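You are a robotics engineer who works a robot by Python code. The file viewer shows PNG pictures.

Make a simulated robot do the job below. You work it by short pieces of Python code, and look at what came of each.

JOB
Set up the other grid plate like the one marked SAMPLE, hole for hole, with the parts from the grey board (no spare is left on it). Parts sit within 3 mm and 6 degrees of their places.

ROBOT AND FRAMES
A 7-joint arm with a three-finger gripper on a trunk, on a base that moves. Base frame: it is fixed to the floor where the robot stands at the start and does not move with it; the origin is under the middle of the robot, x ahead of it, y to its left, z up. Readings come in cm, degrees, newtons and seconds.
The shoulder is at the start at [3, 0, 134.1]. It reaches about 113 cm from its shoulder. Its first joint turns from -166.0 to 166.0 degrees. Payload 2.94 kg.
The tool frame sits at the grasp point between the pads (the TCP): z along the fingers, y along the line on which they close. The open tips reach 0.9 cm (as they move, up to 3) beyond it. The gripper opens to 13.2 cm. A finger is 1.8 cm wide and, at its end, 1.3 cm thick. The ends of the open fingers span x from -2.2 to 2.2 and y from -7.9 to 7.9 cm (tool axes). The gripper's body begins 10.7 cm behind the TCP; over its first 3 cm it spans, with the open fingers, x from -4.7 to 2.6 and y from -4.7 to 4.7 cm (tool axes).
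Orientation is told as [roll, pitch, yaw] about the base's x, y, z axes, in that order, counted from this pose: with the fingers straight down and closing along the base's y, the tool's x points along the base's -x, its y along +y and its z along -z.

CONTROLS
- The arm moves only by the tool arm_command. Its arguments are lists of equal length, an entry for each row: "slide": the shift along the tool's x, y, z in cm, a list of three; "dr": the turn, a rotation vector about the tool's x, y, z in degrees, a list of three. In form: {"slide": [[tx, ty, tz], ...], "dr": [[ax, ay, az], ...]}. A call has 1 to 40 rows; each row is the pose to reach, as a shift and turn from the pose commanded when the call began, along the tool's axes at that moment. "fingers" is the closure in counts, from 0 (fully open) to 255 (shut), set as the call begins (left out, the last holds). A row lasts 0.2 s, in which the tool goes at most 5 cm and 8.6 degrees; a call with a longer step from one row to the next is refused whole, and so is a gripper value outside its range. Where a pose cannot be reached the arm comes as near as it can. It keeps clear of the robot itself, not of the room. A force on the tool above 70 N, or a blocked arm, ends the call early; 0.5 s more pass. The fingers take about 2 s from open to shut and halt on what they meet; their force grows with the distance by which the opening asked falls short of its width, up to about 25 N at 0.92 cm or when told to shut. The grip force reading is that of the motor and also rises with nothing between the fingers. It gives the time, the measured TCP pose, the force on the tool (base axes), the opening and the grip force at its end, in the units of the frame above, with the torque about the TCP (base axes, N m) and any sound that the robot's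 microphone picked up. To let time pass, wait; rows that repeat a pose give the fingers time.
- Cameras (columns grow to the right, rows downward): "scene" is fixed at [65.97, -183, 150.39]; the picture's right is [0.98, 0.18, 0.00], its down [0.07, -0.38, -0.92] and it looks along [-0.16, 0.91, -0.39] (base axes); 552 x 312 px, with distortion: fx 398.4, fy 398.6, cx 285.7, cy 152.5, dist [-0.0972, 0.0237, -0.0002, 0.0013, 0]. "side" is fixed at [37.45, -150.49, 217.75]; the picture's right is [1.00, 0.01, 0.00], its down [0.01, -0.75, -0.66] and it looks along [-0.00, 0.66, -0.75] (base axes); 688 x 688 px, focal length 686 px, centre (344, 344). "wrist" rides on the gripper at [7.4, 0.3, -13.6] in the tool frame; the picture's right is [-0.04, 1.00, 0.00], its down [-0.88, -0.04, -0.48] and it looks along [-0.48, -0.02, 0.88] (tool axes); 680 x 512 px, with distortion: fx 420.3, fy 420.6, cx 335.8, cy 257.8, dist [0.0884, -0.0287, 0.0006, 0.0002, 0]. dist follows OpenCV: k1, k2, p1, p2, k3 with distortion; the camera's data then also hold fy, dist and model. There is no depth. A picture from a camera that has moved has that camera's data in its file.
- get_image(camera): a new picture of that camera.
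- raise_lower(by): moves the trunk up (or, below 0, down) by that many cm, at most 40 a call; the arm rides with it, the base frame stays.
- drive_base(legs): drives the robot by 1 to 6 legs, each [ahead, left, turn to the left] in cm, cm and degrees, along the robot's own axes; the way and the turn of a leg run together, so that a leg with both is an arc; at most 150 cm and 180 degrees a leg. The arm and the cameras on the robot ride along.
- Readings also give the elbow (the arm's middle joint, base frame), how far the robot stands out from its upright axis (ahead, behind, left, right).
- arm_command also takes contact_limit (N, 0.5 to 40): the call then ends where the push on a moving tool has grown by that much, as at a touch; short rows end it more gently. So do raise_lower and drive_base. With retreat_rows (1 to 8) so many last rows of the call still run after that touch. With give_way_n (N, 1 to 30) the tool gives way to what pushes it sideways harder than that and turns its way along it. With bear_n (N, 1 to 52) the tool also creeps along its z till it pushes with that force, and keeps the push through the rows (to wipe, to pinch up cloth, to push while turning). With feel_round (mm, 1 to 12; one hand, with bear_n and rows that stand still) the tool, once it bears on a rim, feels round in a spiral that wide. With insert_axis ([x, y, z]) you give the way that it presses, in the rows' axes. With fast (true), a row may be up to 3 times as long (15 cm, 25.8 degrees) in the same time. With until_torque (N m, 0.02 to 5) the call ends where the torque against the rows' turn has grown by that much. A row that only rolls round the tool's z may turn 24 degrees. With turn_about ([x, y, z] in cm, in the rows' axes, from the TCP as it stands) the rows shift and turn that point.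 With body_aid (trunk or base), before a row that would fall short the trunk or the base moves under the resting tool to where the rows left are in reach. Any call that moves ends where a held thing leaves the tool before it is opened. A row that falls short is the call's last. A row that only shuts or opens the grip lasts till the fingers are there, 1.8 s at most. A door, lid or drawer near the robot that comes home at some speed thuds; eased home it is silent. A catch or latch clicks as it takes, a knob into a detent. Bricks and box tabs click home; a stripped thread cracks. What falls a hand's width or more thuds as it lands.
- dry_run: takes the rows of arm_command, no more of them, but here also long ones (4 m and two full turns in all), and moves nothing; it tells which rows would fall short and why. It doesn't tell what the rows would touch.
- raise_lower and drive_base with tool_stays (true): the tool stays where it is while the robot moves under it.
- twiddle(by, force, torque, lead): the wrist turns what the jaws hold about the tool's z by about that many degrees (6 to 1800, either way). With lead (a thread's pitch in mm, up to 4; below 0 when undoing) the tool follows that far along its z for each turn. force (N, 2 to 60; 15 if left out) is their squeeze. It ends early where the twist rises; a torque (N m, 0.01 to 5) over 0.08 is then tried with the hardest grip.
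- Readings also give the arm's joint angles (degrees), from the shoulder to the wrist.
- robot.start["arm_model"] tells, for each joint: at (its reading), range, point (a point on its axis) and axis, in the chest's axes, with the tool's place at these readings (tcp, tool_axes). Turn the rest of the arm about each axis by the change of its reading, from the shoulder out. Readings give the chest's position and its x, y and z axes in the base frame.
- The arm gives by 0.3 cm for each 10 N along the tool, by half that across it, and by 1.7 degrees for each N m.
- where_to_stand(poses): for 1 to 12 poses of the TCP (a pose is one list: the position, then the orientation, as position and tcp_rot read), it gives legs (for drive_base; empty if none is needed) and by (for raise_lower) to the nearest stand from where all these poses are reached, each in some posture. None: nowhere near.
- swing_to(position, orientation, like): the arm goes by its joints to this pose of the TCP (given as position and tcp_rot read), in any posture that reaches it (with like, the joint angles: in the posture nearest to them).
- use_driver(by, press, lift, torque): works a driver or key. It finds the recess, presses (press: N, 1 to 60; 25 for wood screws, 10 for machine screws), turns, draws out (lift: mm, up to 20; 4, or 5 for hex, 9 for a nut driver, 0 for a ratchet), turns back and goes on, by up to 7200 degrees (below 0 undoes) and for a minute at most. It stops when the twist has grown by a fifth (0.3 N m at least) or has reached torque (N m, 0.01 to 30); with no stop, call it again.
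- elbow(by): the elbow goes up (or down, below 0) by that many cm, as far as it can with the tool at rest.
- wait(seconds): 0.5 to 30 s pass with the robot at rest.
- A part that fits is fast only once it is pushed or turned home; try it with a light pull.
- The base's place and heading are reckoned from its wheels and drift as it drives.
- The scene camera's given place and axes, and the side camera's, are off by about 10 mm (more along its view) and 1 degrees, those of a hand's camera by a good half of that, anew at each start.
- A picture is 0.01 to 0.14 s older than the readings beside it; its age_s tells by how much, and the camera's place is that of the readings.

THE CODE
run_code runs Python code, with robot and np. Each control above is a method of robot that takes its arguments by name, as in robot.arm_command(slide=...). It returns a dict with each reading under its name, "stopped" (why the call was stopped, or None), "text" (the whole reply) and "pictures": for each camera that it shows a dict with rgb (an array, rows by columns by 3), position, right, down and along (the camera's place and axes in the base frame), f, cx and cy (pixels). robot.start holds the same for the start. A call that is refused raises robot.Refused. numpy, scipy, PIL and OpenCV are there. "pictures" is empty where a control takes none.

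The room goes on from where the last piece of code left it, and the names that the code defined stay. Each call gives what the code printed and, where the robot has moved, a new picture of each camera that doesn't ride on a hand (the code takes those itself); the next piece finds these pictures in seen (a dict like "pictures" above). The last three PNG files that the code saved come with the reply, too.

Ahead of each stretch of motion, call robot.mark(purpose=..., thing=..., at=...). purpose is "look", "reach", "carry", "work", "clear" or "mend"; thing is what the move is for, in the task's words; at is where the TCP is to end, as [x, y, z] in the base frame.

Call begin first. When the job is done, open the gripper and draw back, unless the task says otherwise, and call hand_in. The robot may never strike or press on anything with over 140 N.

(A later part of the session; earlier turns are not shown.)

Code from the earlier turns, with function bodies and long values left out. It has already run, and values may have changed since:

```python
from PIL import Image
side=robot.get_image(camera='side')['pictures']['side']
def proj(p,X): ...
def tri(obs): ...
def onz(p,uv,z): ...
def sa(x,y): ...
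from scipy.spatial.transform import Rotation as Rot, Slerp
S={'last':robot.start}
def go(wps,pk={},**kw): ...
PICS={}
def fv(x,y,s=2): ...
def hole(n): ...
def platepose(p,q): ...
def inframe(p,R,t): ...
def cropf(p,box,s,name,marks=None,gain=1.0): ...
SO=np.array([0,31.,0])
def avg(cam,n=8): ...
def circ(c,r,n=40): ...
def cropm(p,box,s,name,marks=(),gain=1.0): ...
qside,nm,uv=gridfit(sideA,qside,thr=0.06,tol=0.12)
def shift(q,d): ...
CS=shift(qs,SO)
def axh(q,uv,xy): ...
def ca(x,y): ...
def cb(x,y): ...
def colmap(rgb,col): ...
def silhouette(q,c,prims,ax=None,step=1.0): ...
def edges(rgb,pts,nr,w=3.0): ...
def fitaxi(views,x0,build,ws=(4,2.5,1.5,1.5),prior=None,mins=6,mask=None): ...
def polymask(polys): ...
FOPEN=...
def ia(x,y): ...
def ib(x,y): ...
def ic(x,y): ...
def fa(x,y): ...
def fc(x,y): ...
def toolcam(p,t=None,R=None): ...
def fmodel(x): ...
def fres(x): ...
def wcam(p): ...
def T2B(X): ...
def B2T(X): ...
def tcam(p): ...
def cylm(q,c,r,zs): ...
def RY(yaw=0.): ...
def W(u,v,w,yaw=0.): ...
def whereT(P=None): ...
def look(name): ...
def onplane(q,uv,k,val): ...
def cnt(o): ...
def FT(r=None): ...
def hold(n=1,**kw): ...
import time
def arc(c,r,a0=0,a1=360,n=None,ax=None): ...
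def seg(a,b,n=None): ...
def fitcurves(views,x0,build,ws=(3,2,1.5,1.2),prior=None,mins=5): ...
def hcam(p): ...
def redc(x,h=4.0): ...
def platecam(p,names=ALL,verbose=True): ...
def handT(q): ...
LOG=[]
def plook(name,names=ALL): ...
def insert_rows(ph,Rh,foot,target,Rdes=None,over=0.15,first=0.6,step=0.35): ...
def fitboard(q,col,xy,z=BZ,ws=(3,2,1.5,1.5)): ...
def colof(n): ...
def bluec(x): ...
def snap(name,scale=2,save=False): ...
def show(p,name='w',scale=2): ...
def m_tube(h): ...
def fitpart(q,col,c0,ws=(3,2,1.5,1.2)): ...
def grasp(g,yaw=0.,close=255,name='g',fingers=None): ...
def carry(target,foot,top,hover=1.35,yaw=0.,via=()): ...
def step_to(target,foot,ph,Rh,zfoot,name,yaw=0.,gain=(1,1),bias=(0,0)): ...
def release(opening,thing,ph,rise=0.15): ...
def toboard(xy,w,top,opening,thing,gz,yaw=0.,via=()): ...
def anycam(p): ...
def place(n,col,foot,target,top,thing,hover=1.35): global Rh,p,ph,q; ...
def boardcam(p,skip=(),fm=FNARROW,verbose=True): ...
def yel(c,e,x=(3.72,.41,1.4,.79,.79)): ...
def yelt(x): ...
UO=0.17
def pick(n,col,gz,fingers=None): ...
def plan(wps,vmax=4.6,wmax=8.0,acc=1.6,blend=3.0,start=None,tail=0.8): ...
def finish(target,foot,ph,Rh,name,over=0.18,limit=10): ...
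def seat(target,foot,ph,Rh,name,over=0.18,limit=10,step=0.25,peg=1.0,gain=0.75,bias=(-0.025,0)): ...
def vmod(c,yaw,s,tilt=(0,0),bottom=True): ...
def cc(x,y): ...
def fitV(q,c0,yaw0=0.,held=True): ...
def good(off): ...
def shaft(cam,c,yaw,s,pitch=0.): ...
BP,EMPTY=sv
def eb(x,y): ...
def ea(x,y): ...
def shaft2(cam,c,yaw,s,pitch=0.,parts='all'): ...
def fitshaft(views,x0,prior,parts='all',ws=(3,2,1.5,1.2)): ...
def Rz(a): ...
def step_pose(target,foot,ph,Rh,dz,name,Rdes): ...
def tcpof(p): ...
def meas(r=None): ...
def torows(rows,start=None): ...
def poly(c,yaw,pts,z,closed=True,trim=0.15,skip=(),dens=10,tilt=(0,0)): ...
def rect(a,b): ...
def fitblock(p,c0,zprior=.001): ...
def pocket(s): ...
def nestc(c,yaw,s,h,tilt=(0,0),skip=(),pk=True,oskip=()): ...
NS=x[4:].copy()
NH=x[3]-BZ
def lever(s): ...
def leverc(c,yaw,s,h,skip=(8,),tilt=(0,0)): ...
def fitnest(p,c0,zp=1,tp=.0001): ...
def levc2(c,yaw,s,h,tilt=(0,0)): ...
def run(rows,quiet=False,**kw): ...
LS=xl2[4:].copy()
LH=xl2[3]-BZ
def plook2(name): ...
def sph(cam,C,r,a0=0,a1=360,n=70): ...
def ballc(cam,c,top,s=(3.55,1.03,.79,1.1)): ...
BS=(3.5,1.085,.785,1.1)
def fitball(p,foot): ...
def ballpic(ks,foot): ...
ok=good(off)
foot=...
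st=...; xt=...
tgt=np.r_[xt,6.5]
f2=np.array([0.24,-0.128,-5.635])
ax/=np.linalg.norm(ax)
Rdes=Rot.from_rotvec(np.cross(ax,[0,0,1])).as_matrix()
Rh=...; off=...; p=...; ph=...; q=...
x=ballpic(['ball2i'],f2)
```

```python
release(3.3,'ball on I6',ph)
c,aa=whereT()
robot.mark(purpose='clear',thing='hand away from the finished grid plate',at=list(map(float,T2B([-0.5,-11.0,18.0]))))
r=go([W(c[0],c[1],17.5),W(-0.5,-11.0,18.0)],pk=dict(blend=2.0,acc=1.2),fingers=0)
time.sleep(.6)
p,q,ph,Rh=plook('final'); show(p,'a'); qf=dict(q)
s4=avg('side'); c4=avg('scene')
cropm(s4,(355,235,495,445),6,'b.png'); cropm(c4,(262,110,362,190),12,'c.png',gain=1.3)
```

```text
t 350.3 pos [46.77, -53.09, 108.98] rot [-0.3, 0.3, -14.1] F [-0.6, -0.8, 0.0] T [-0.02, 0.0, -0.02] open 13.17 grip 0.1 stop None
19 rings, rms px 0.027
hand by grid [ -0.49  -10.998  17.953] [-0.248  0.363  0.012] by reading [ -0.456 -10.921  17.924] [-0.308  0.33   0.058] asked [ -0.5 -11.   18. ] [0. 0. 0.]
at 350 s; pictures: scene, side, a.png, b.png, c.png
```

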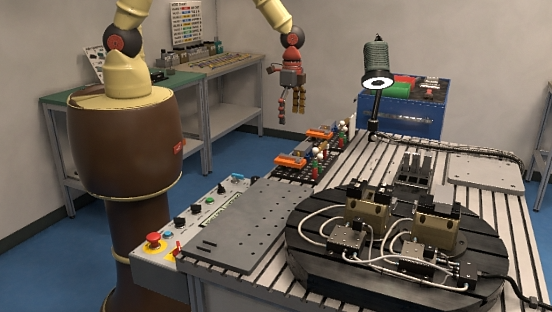

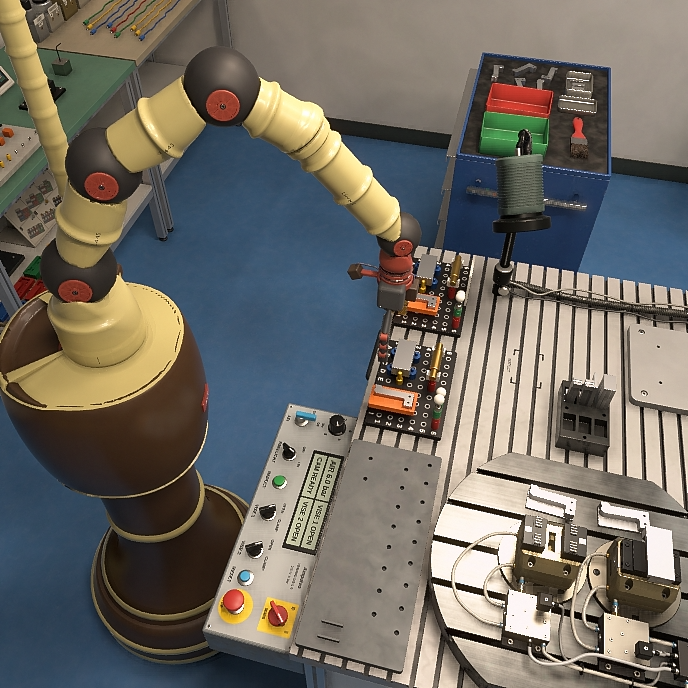

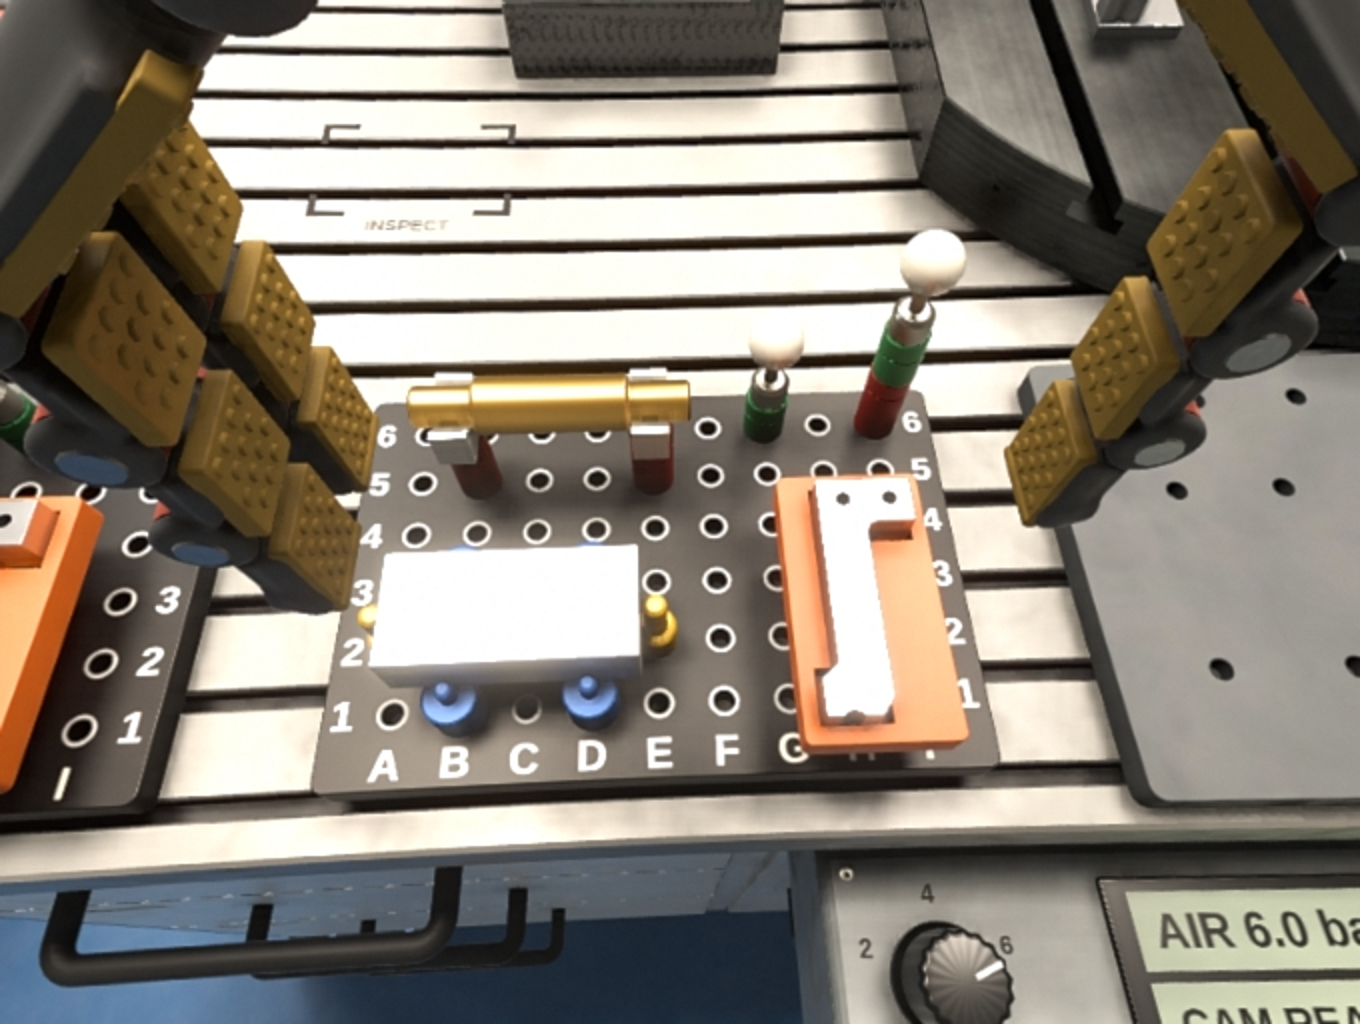

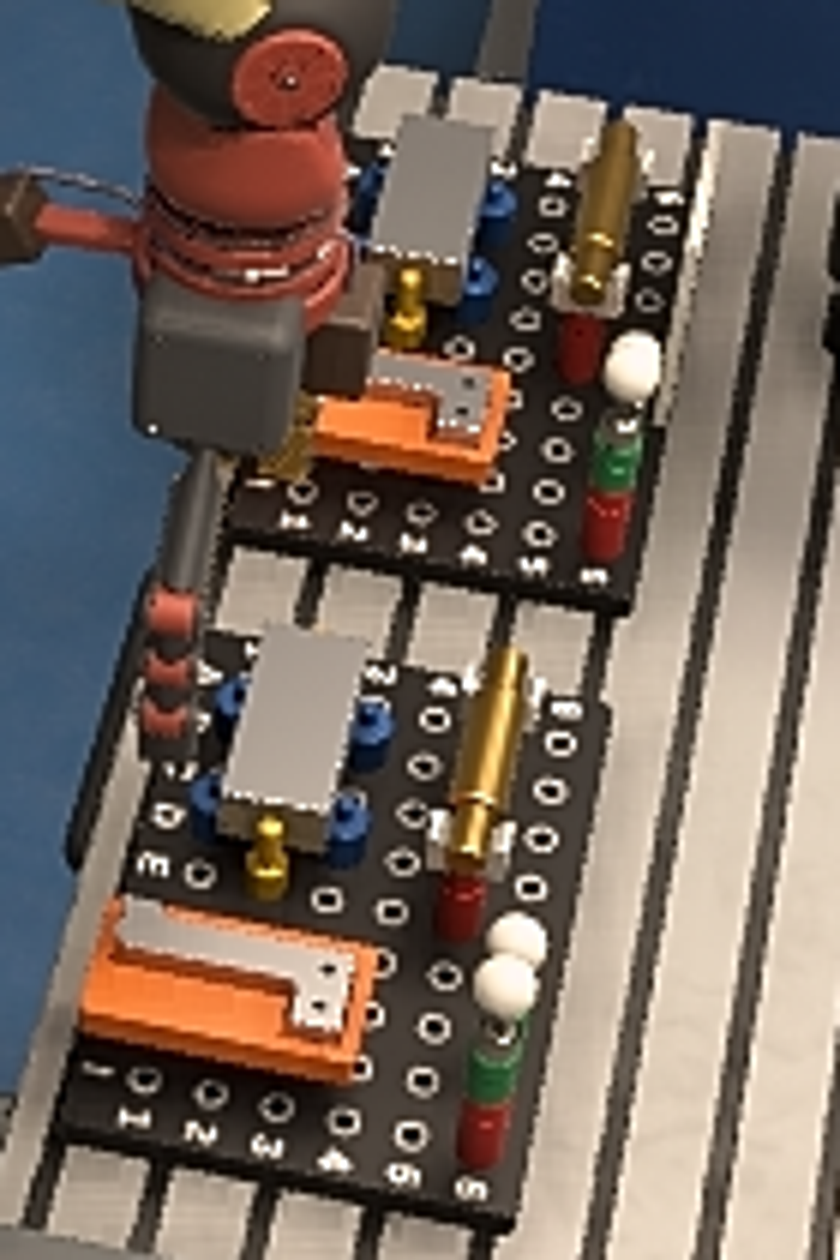

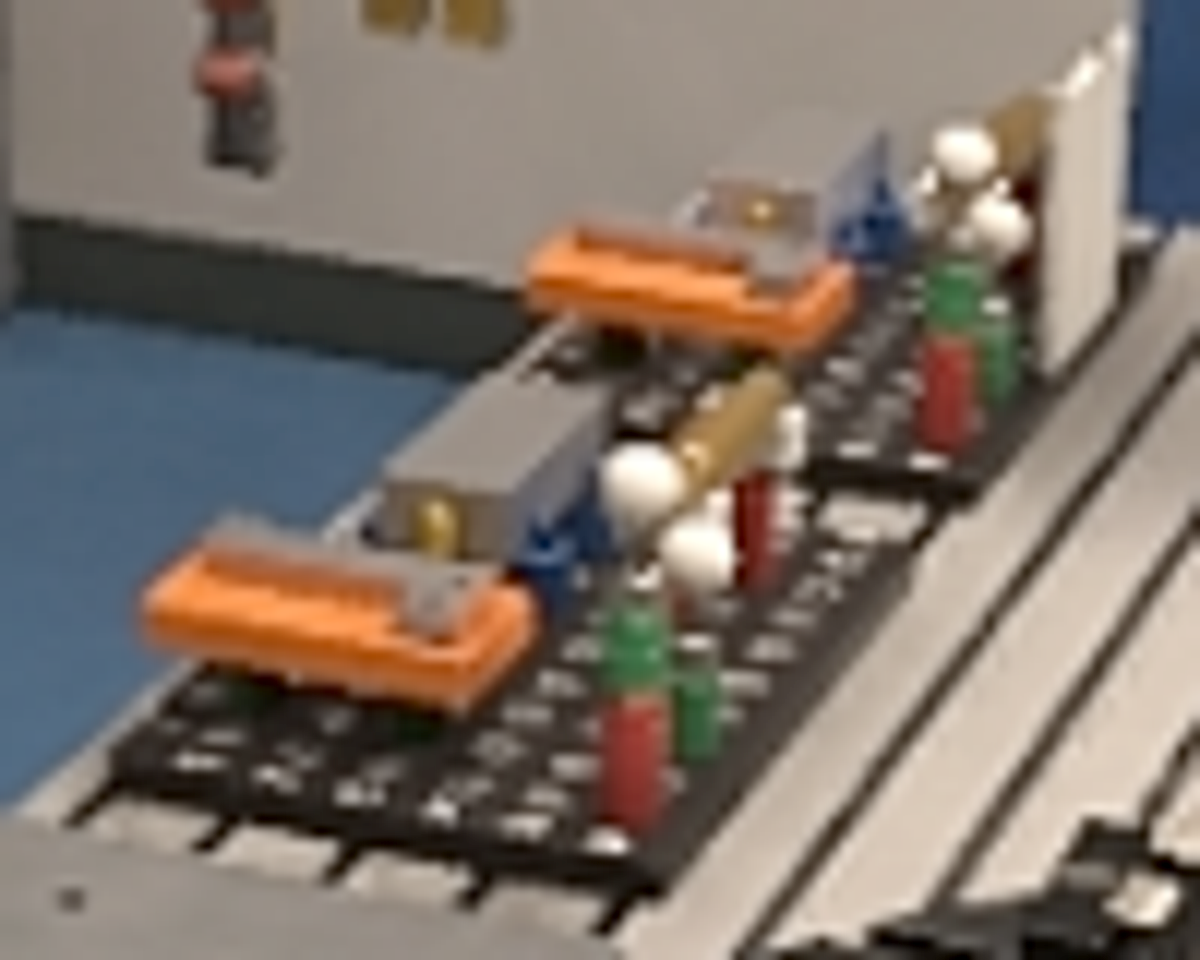

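```python
qf['fmask']=FOPEN; CS0=shift(CS,-SO); CS0['fmask']=FOPEN
for nm,v in (('sample',CS0),('plate',qf)):
    print(nm); o=v['position']
    x,st=fitcurves([v],[2.5,-5,0],lambda x:poly([x[0],x[1],0],x[2]*10,rect(2.075,4.47),4.5),prior=[1,1,1]); print('  block',x*[1,1,10],st)
    x,st=fitcurves([v],[2.5,-17.5,0],lambda x:nestc([x[0],x[1],2.5],x[2]*10,NS,NH,pk=False,oskip=(3,)),prior=[1,1,1]); print('  nest',x*[1,1,10],st)
    x,st=fitcurves([v],[2.5,-17.5,5.0,0],lambda x:levc2(x[:3]-[0,0,LH],x[3]*10,LS,LH),prior=[1,1,1,1]); print('  lever top',x*[1,1,1,10],st)
    for h,z in (('G6',6.0),('I6',10.0)):
        x,st=fitcurves([v],[*hole(h)[:2],1.09],lambda x:[sph(o,np.r_[x[:2],z],x[2])],prior=[.5,.5,.03]); print('  ball',h,x[:2]-hole(h)[:2],st)
    for h in ('B5','E5'):
        def b(x):
            R=Rz(x[2]*10); c=np.r_[x[:2],4.]; return [c+seg(a,b_,14)@R.T for a,b_ in (((-1.495,-.6,1.8),(-1.495,.6,1.8)),((-1.495,-.6,0),(-1.495,.6,0)),((1.495,-.6,1.8),(1.495,.6,1.8)),((-1.495,.7,.2),(-1.495,.7,1.6)),((-1.495,-.7,.2),(-1.495,-.7,1.6)))]
        x,st=fitcurves([v],[*hole(h)[:2],0],b,prior=[.5,.5,.5],ws=(2,1.5,1.2)); print('  V',h,x[:2]-hole(h)[:2],x[2]*10,st)
    x,st=fitcurves([v],[-6.25],lambda x:[np.array([10,x[0]+d,5.73])+r_*np.c_[-np.cos(np.radians(np.linspace(10,100,20))),np.zeros(20),np.sin(np.radians(np.linspace(10,100,20)))] for d,r_ in ((5.15,.77),(-5.15,.77),(2.85,1.07),(-2.85,1.07))],prior=[.5],ws=(2.5,1.5,1.2)); print('  shaft centre v',x,st)
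def marks(v):
    m=[]
    for h in ('B1','D1','B3','D3'): m+=[proj(v,circ(hole(h)+[0,0,2.9],.3)),proj(v,arc(hole(h),1.,100,260))]
    for h in ('A2','E2'): m+=[proj(v,circ(hole(h)+[0,0,3.7],.42)),proj(v,circ(hole(h)+[0,0,1.45],.8))]
    for h in ('B5','E5','G6','I6'): m+=[proj(v,arc(hole(h),.9,100,260))]
    return m
cropf(CS0,(250,170,1000,780),4,'a.png',marks(CS0));cropf(qf,(280,190,1030,800),4,'b.png',marks(qf));
d=np.abs(s4['rgb'].astype(int)-side['rgb']).max(2)
Image.fromarray(np.hstack([side['rgb'],s4['rgb'],np.repeat((np.clip(d*4,0,255)).astype(np.uint8)[...,None],3,2)])).save('c.png')
```

```text
sample
  block [ 2.486 -5.005  0.148] (74, 76, 0.07)
  nest [  2.518 -17.491  -0.022] (69, 72, 0.08)
  lever top [  2.521 -17.477   4.943   0.04 ] (195, 216, 0.21)
  ball G6 [0.009 0.008] (53, 70, 0.18)
  ball I6 [0.034 0.007] (50, 53, 0.15)
  V B5 [-0.029 -0.036] 0.945965920110825 (52, 65, 0.22)
  V E5 [-0.022 -0.032] 0.804526337226299 (58, 70, 0.15)
  shaft centre v [-6.21] (34, 60, 0.5)
plate
  block [ 2.469 -4.95   0.134] (94, 96, 0.15)
  nest [  2.492 -17.485   0.408] (71, 72, 0.08)
  lever top [  2.308 -17.368   5.362   0.406] (185, 213, 0.19)
  ball G6 [-0.089  0.003] (35, 43, 0.22)
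  ball I6 [-0.105 -0.011] (58, 68, 0.19)
  V B5 [-0.023 -0.08 ] -1.4628469181351778 (57, 70, 0.11)
  V E5 [-0.034  0.116] 0.11917942155166422 (56, 70, 0.15)
  shaft centre v [-6.275] (60, 79, 0.31)
at 350 s; pictures: a.png, b.png
```

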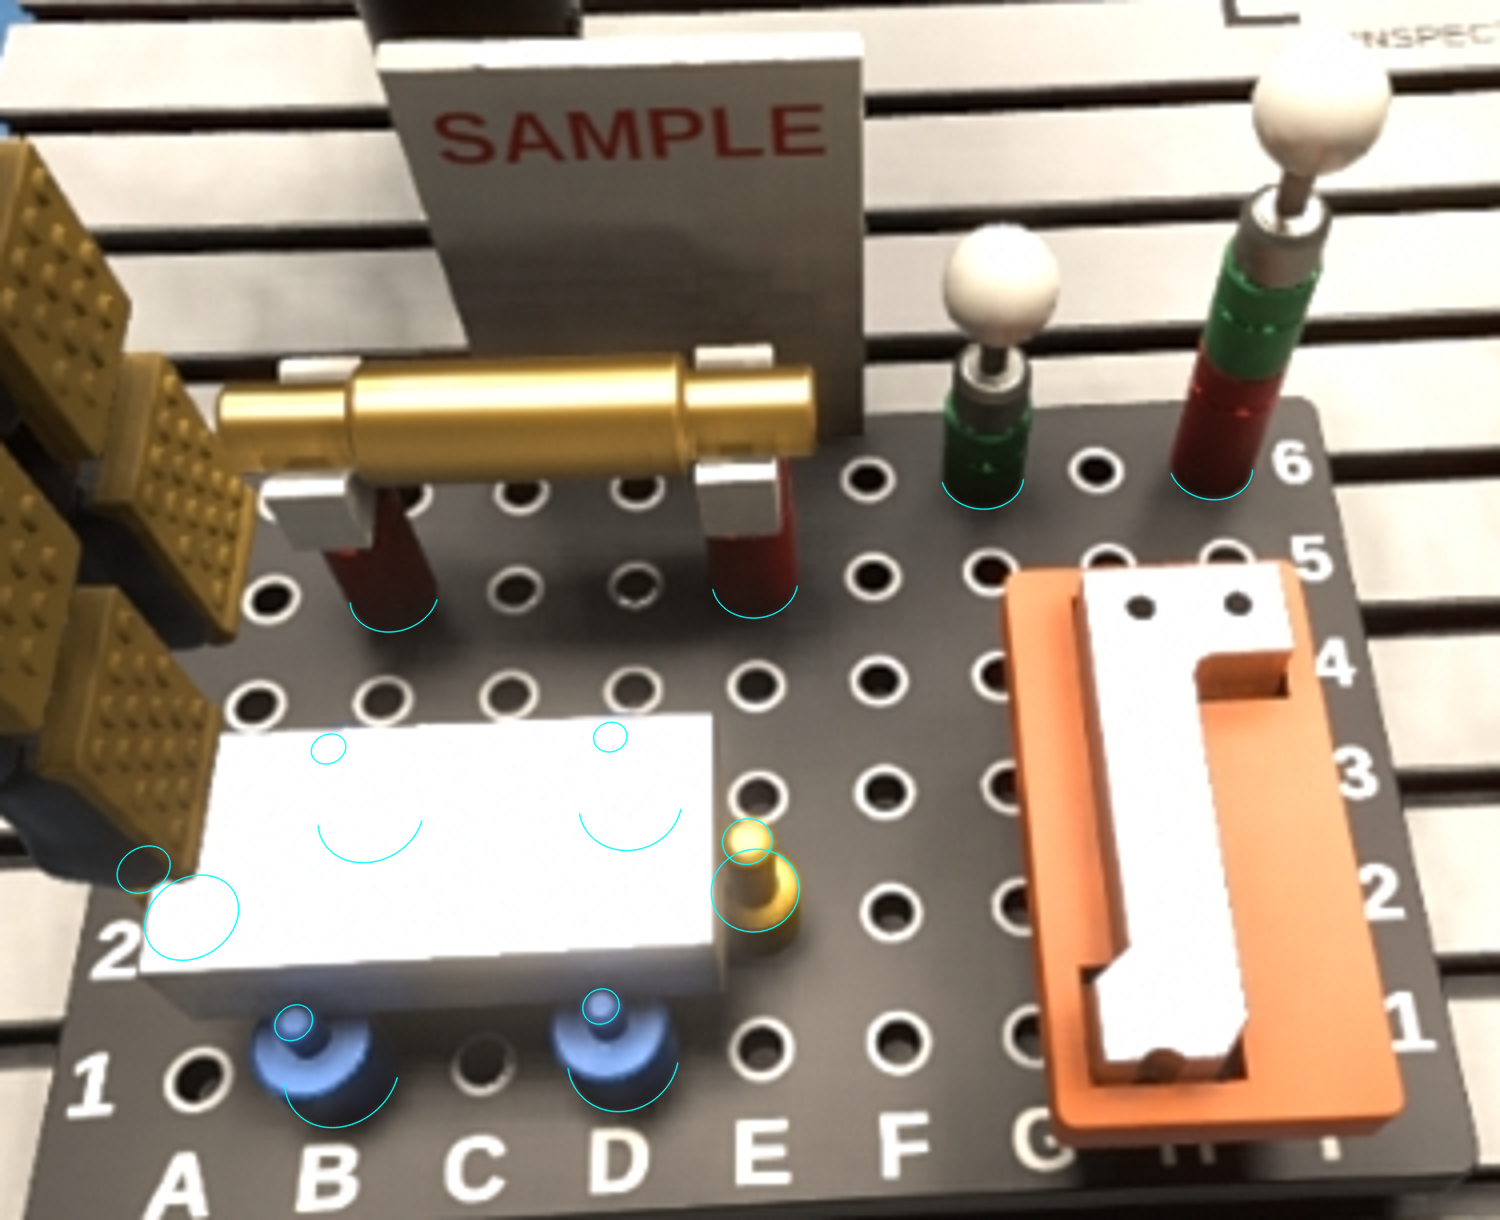

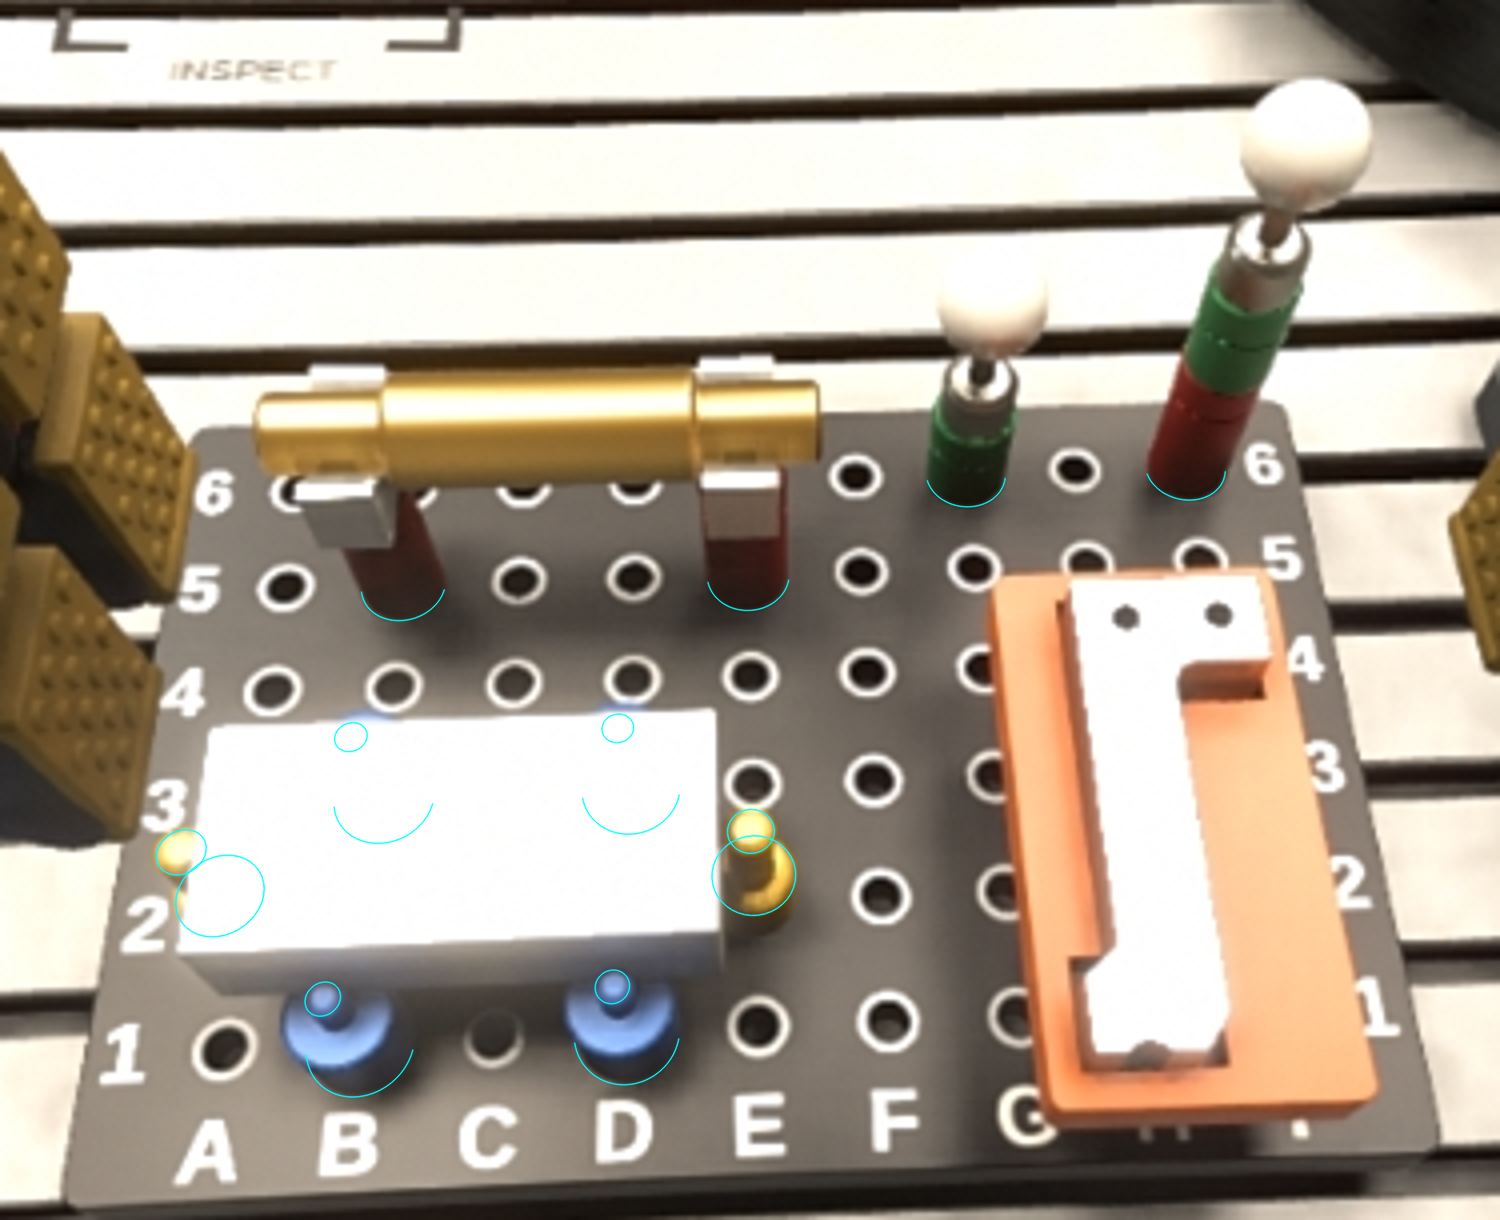

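```python
def dot(p,xy,r=9):
    c=np.array(fv(*xy)); g=p['rgb'].astype(float).mean(2)
    yy,xx=np.mgrid[:512,:680]; m=(xx-c[0])**2+(yy-c[1])**2<r*r
    w=np.clip((np.percentile(g[m],85)+g[m].min())/2-g,0,None)*m
    return (xx*w).sum()/w.sum(),(yy*w).sum()/w.sum()
def LQ(k): return [l for l in LOG if l[0]==k][-1][2]
for nm,obs in (('plate hole 1',[('final',(843,498)),('ball1p',(809,855)),('ball2p',(584,886)),('ball2i',(578,872))]),('plate hole 2',[('final',(889,497)),('ball1p',(892,853)),('ball2p',(654,882)),('ball2i',(653,867))])):
    print(nm,*tri([(LQ(k),dot(LQ(k),xy)) for k,xy in obs]))
X,res=tri([(CS,dot(CS,(869,471),7)),(LQ('y1p'),dot(LQ('y1p'),(58,331),11)),(LQ('y1i'),dot(LQ('y1i'),(28,281),11))]); print('sample hole 2',X-SO,res)
print('sample hole 1',onz(CS,[dot(CS,(820,473),7)],X[2])-SO)
# balls from two views
for h,a,b in (('G6',(776,342),sa(517,940)),('I6',(933,262),sa(505,986))): print(h,tri([(qf,fv(*a)),(qside,b)])[0]-hole(h))
```

```text
plate hole 1 [  5.964 -16.992   4.913] [array([-0. , -0.1]), array([-0.2,  0.1]), array([0.1, 0. ]), array([0.1, 0.1])]
plate hole 2 [  5.966 -18.696   4.911] [array([-0. , -0.1]), array([-0.1,  0. ]), array([-0.1, -0. ]), array([0.2, 0.1])]
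sample hole 2 [  6.063 -18.686   4.951] [array([-0. ,  0.1]), array([ 0. , -0.1]), array([ 0. , -0.1])]
sample hole 1 [[  6.055 -16.989   4.951]]
G6 [-0.117  0.05   6.108]
I6 [-0.114 -0.037 10.018]
at 350 s; pictures: none, as the robot has not moved
```

```python
s5=avg('side'); d=np.abs(s5['rgb'].astype(int)-side['rgb']).max(2)
Image.fromarray(np.hstack([s5['rgb'],np.repeat((np.clip(d*3,0,255)).astype(np.uint8)[...,None],3,2)])).save('d.png')
print('change on the plate since the last look',np.abs(s5['rgb'].astype(int)-s4['rgb']).max(2)[338:440,392:460].max())
```

```text
change on the plate since the last look 2
at 350 s; pictures: d.png
```

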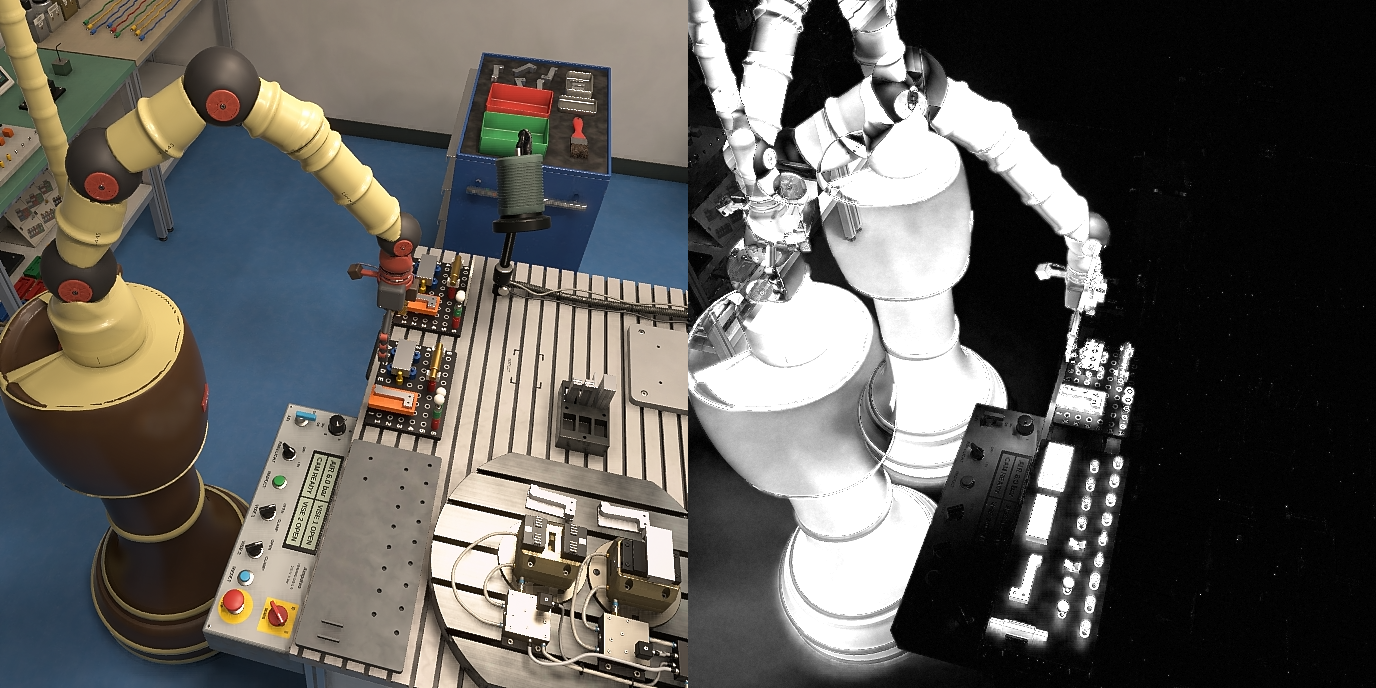

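Request:
hand_in()

```text
Handed in.
```

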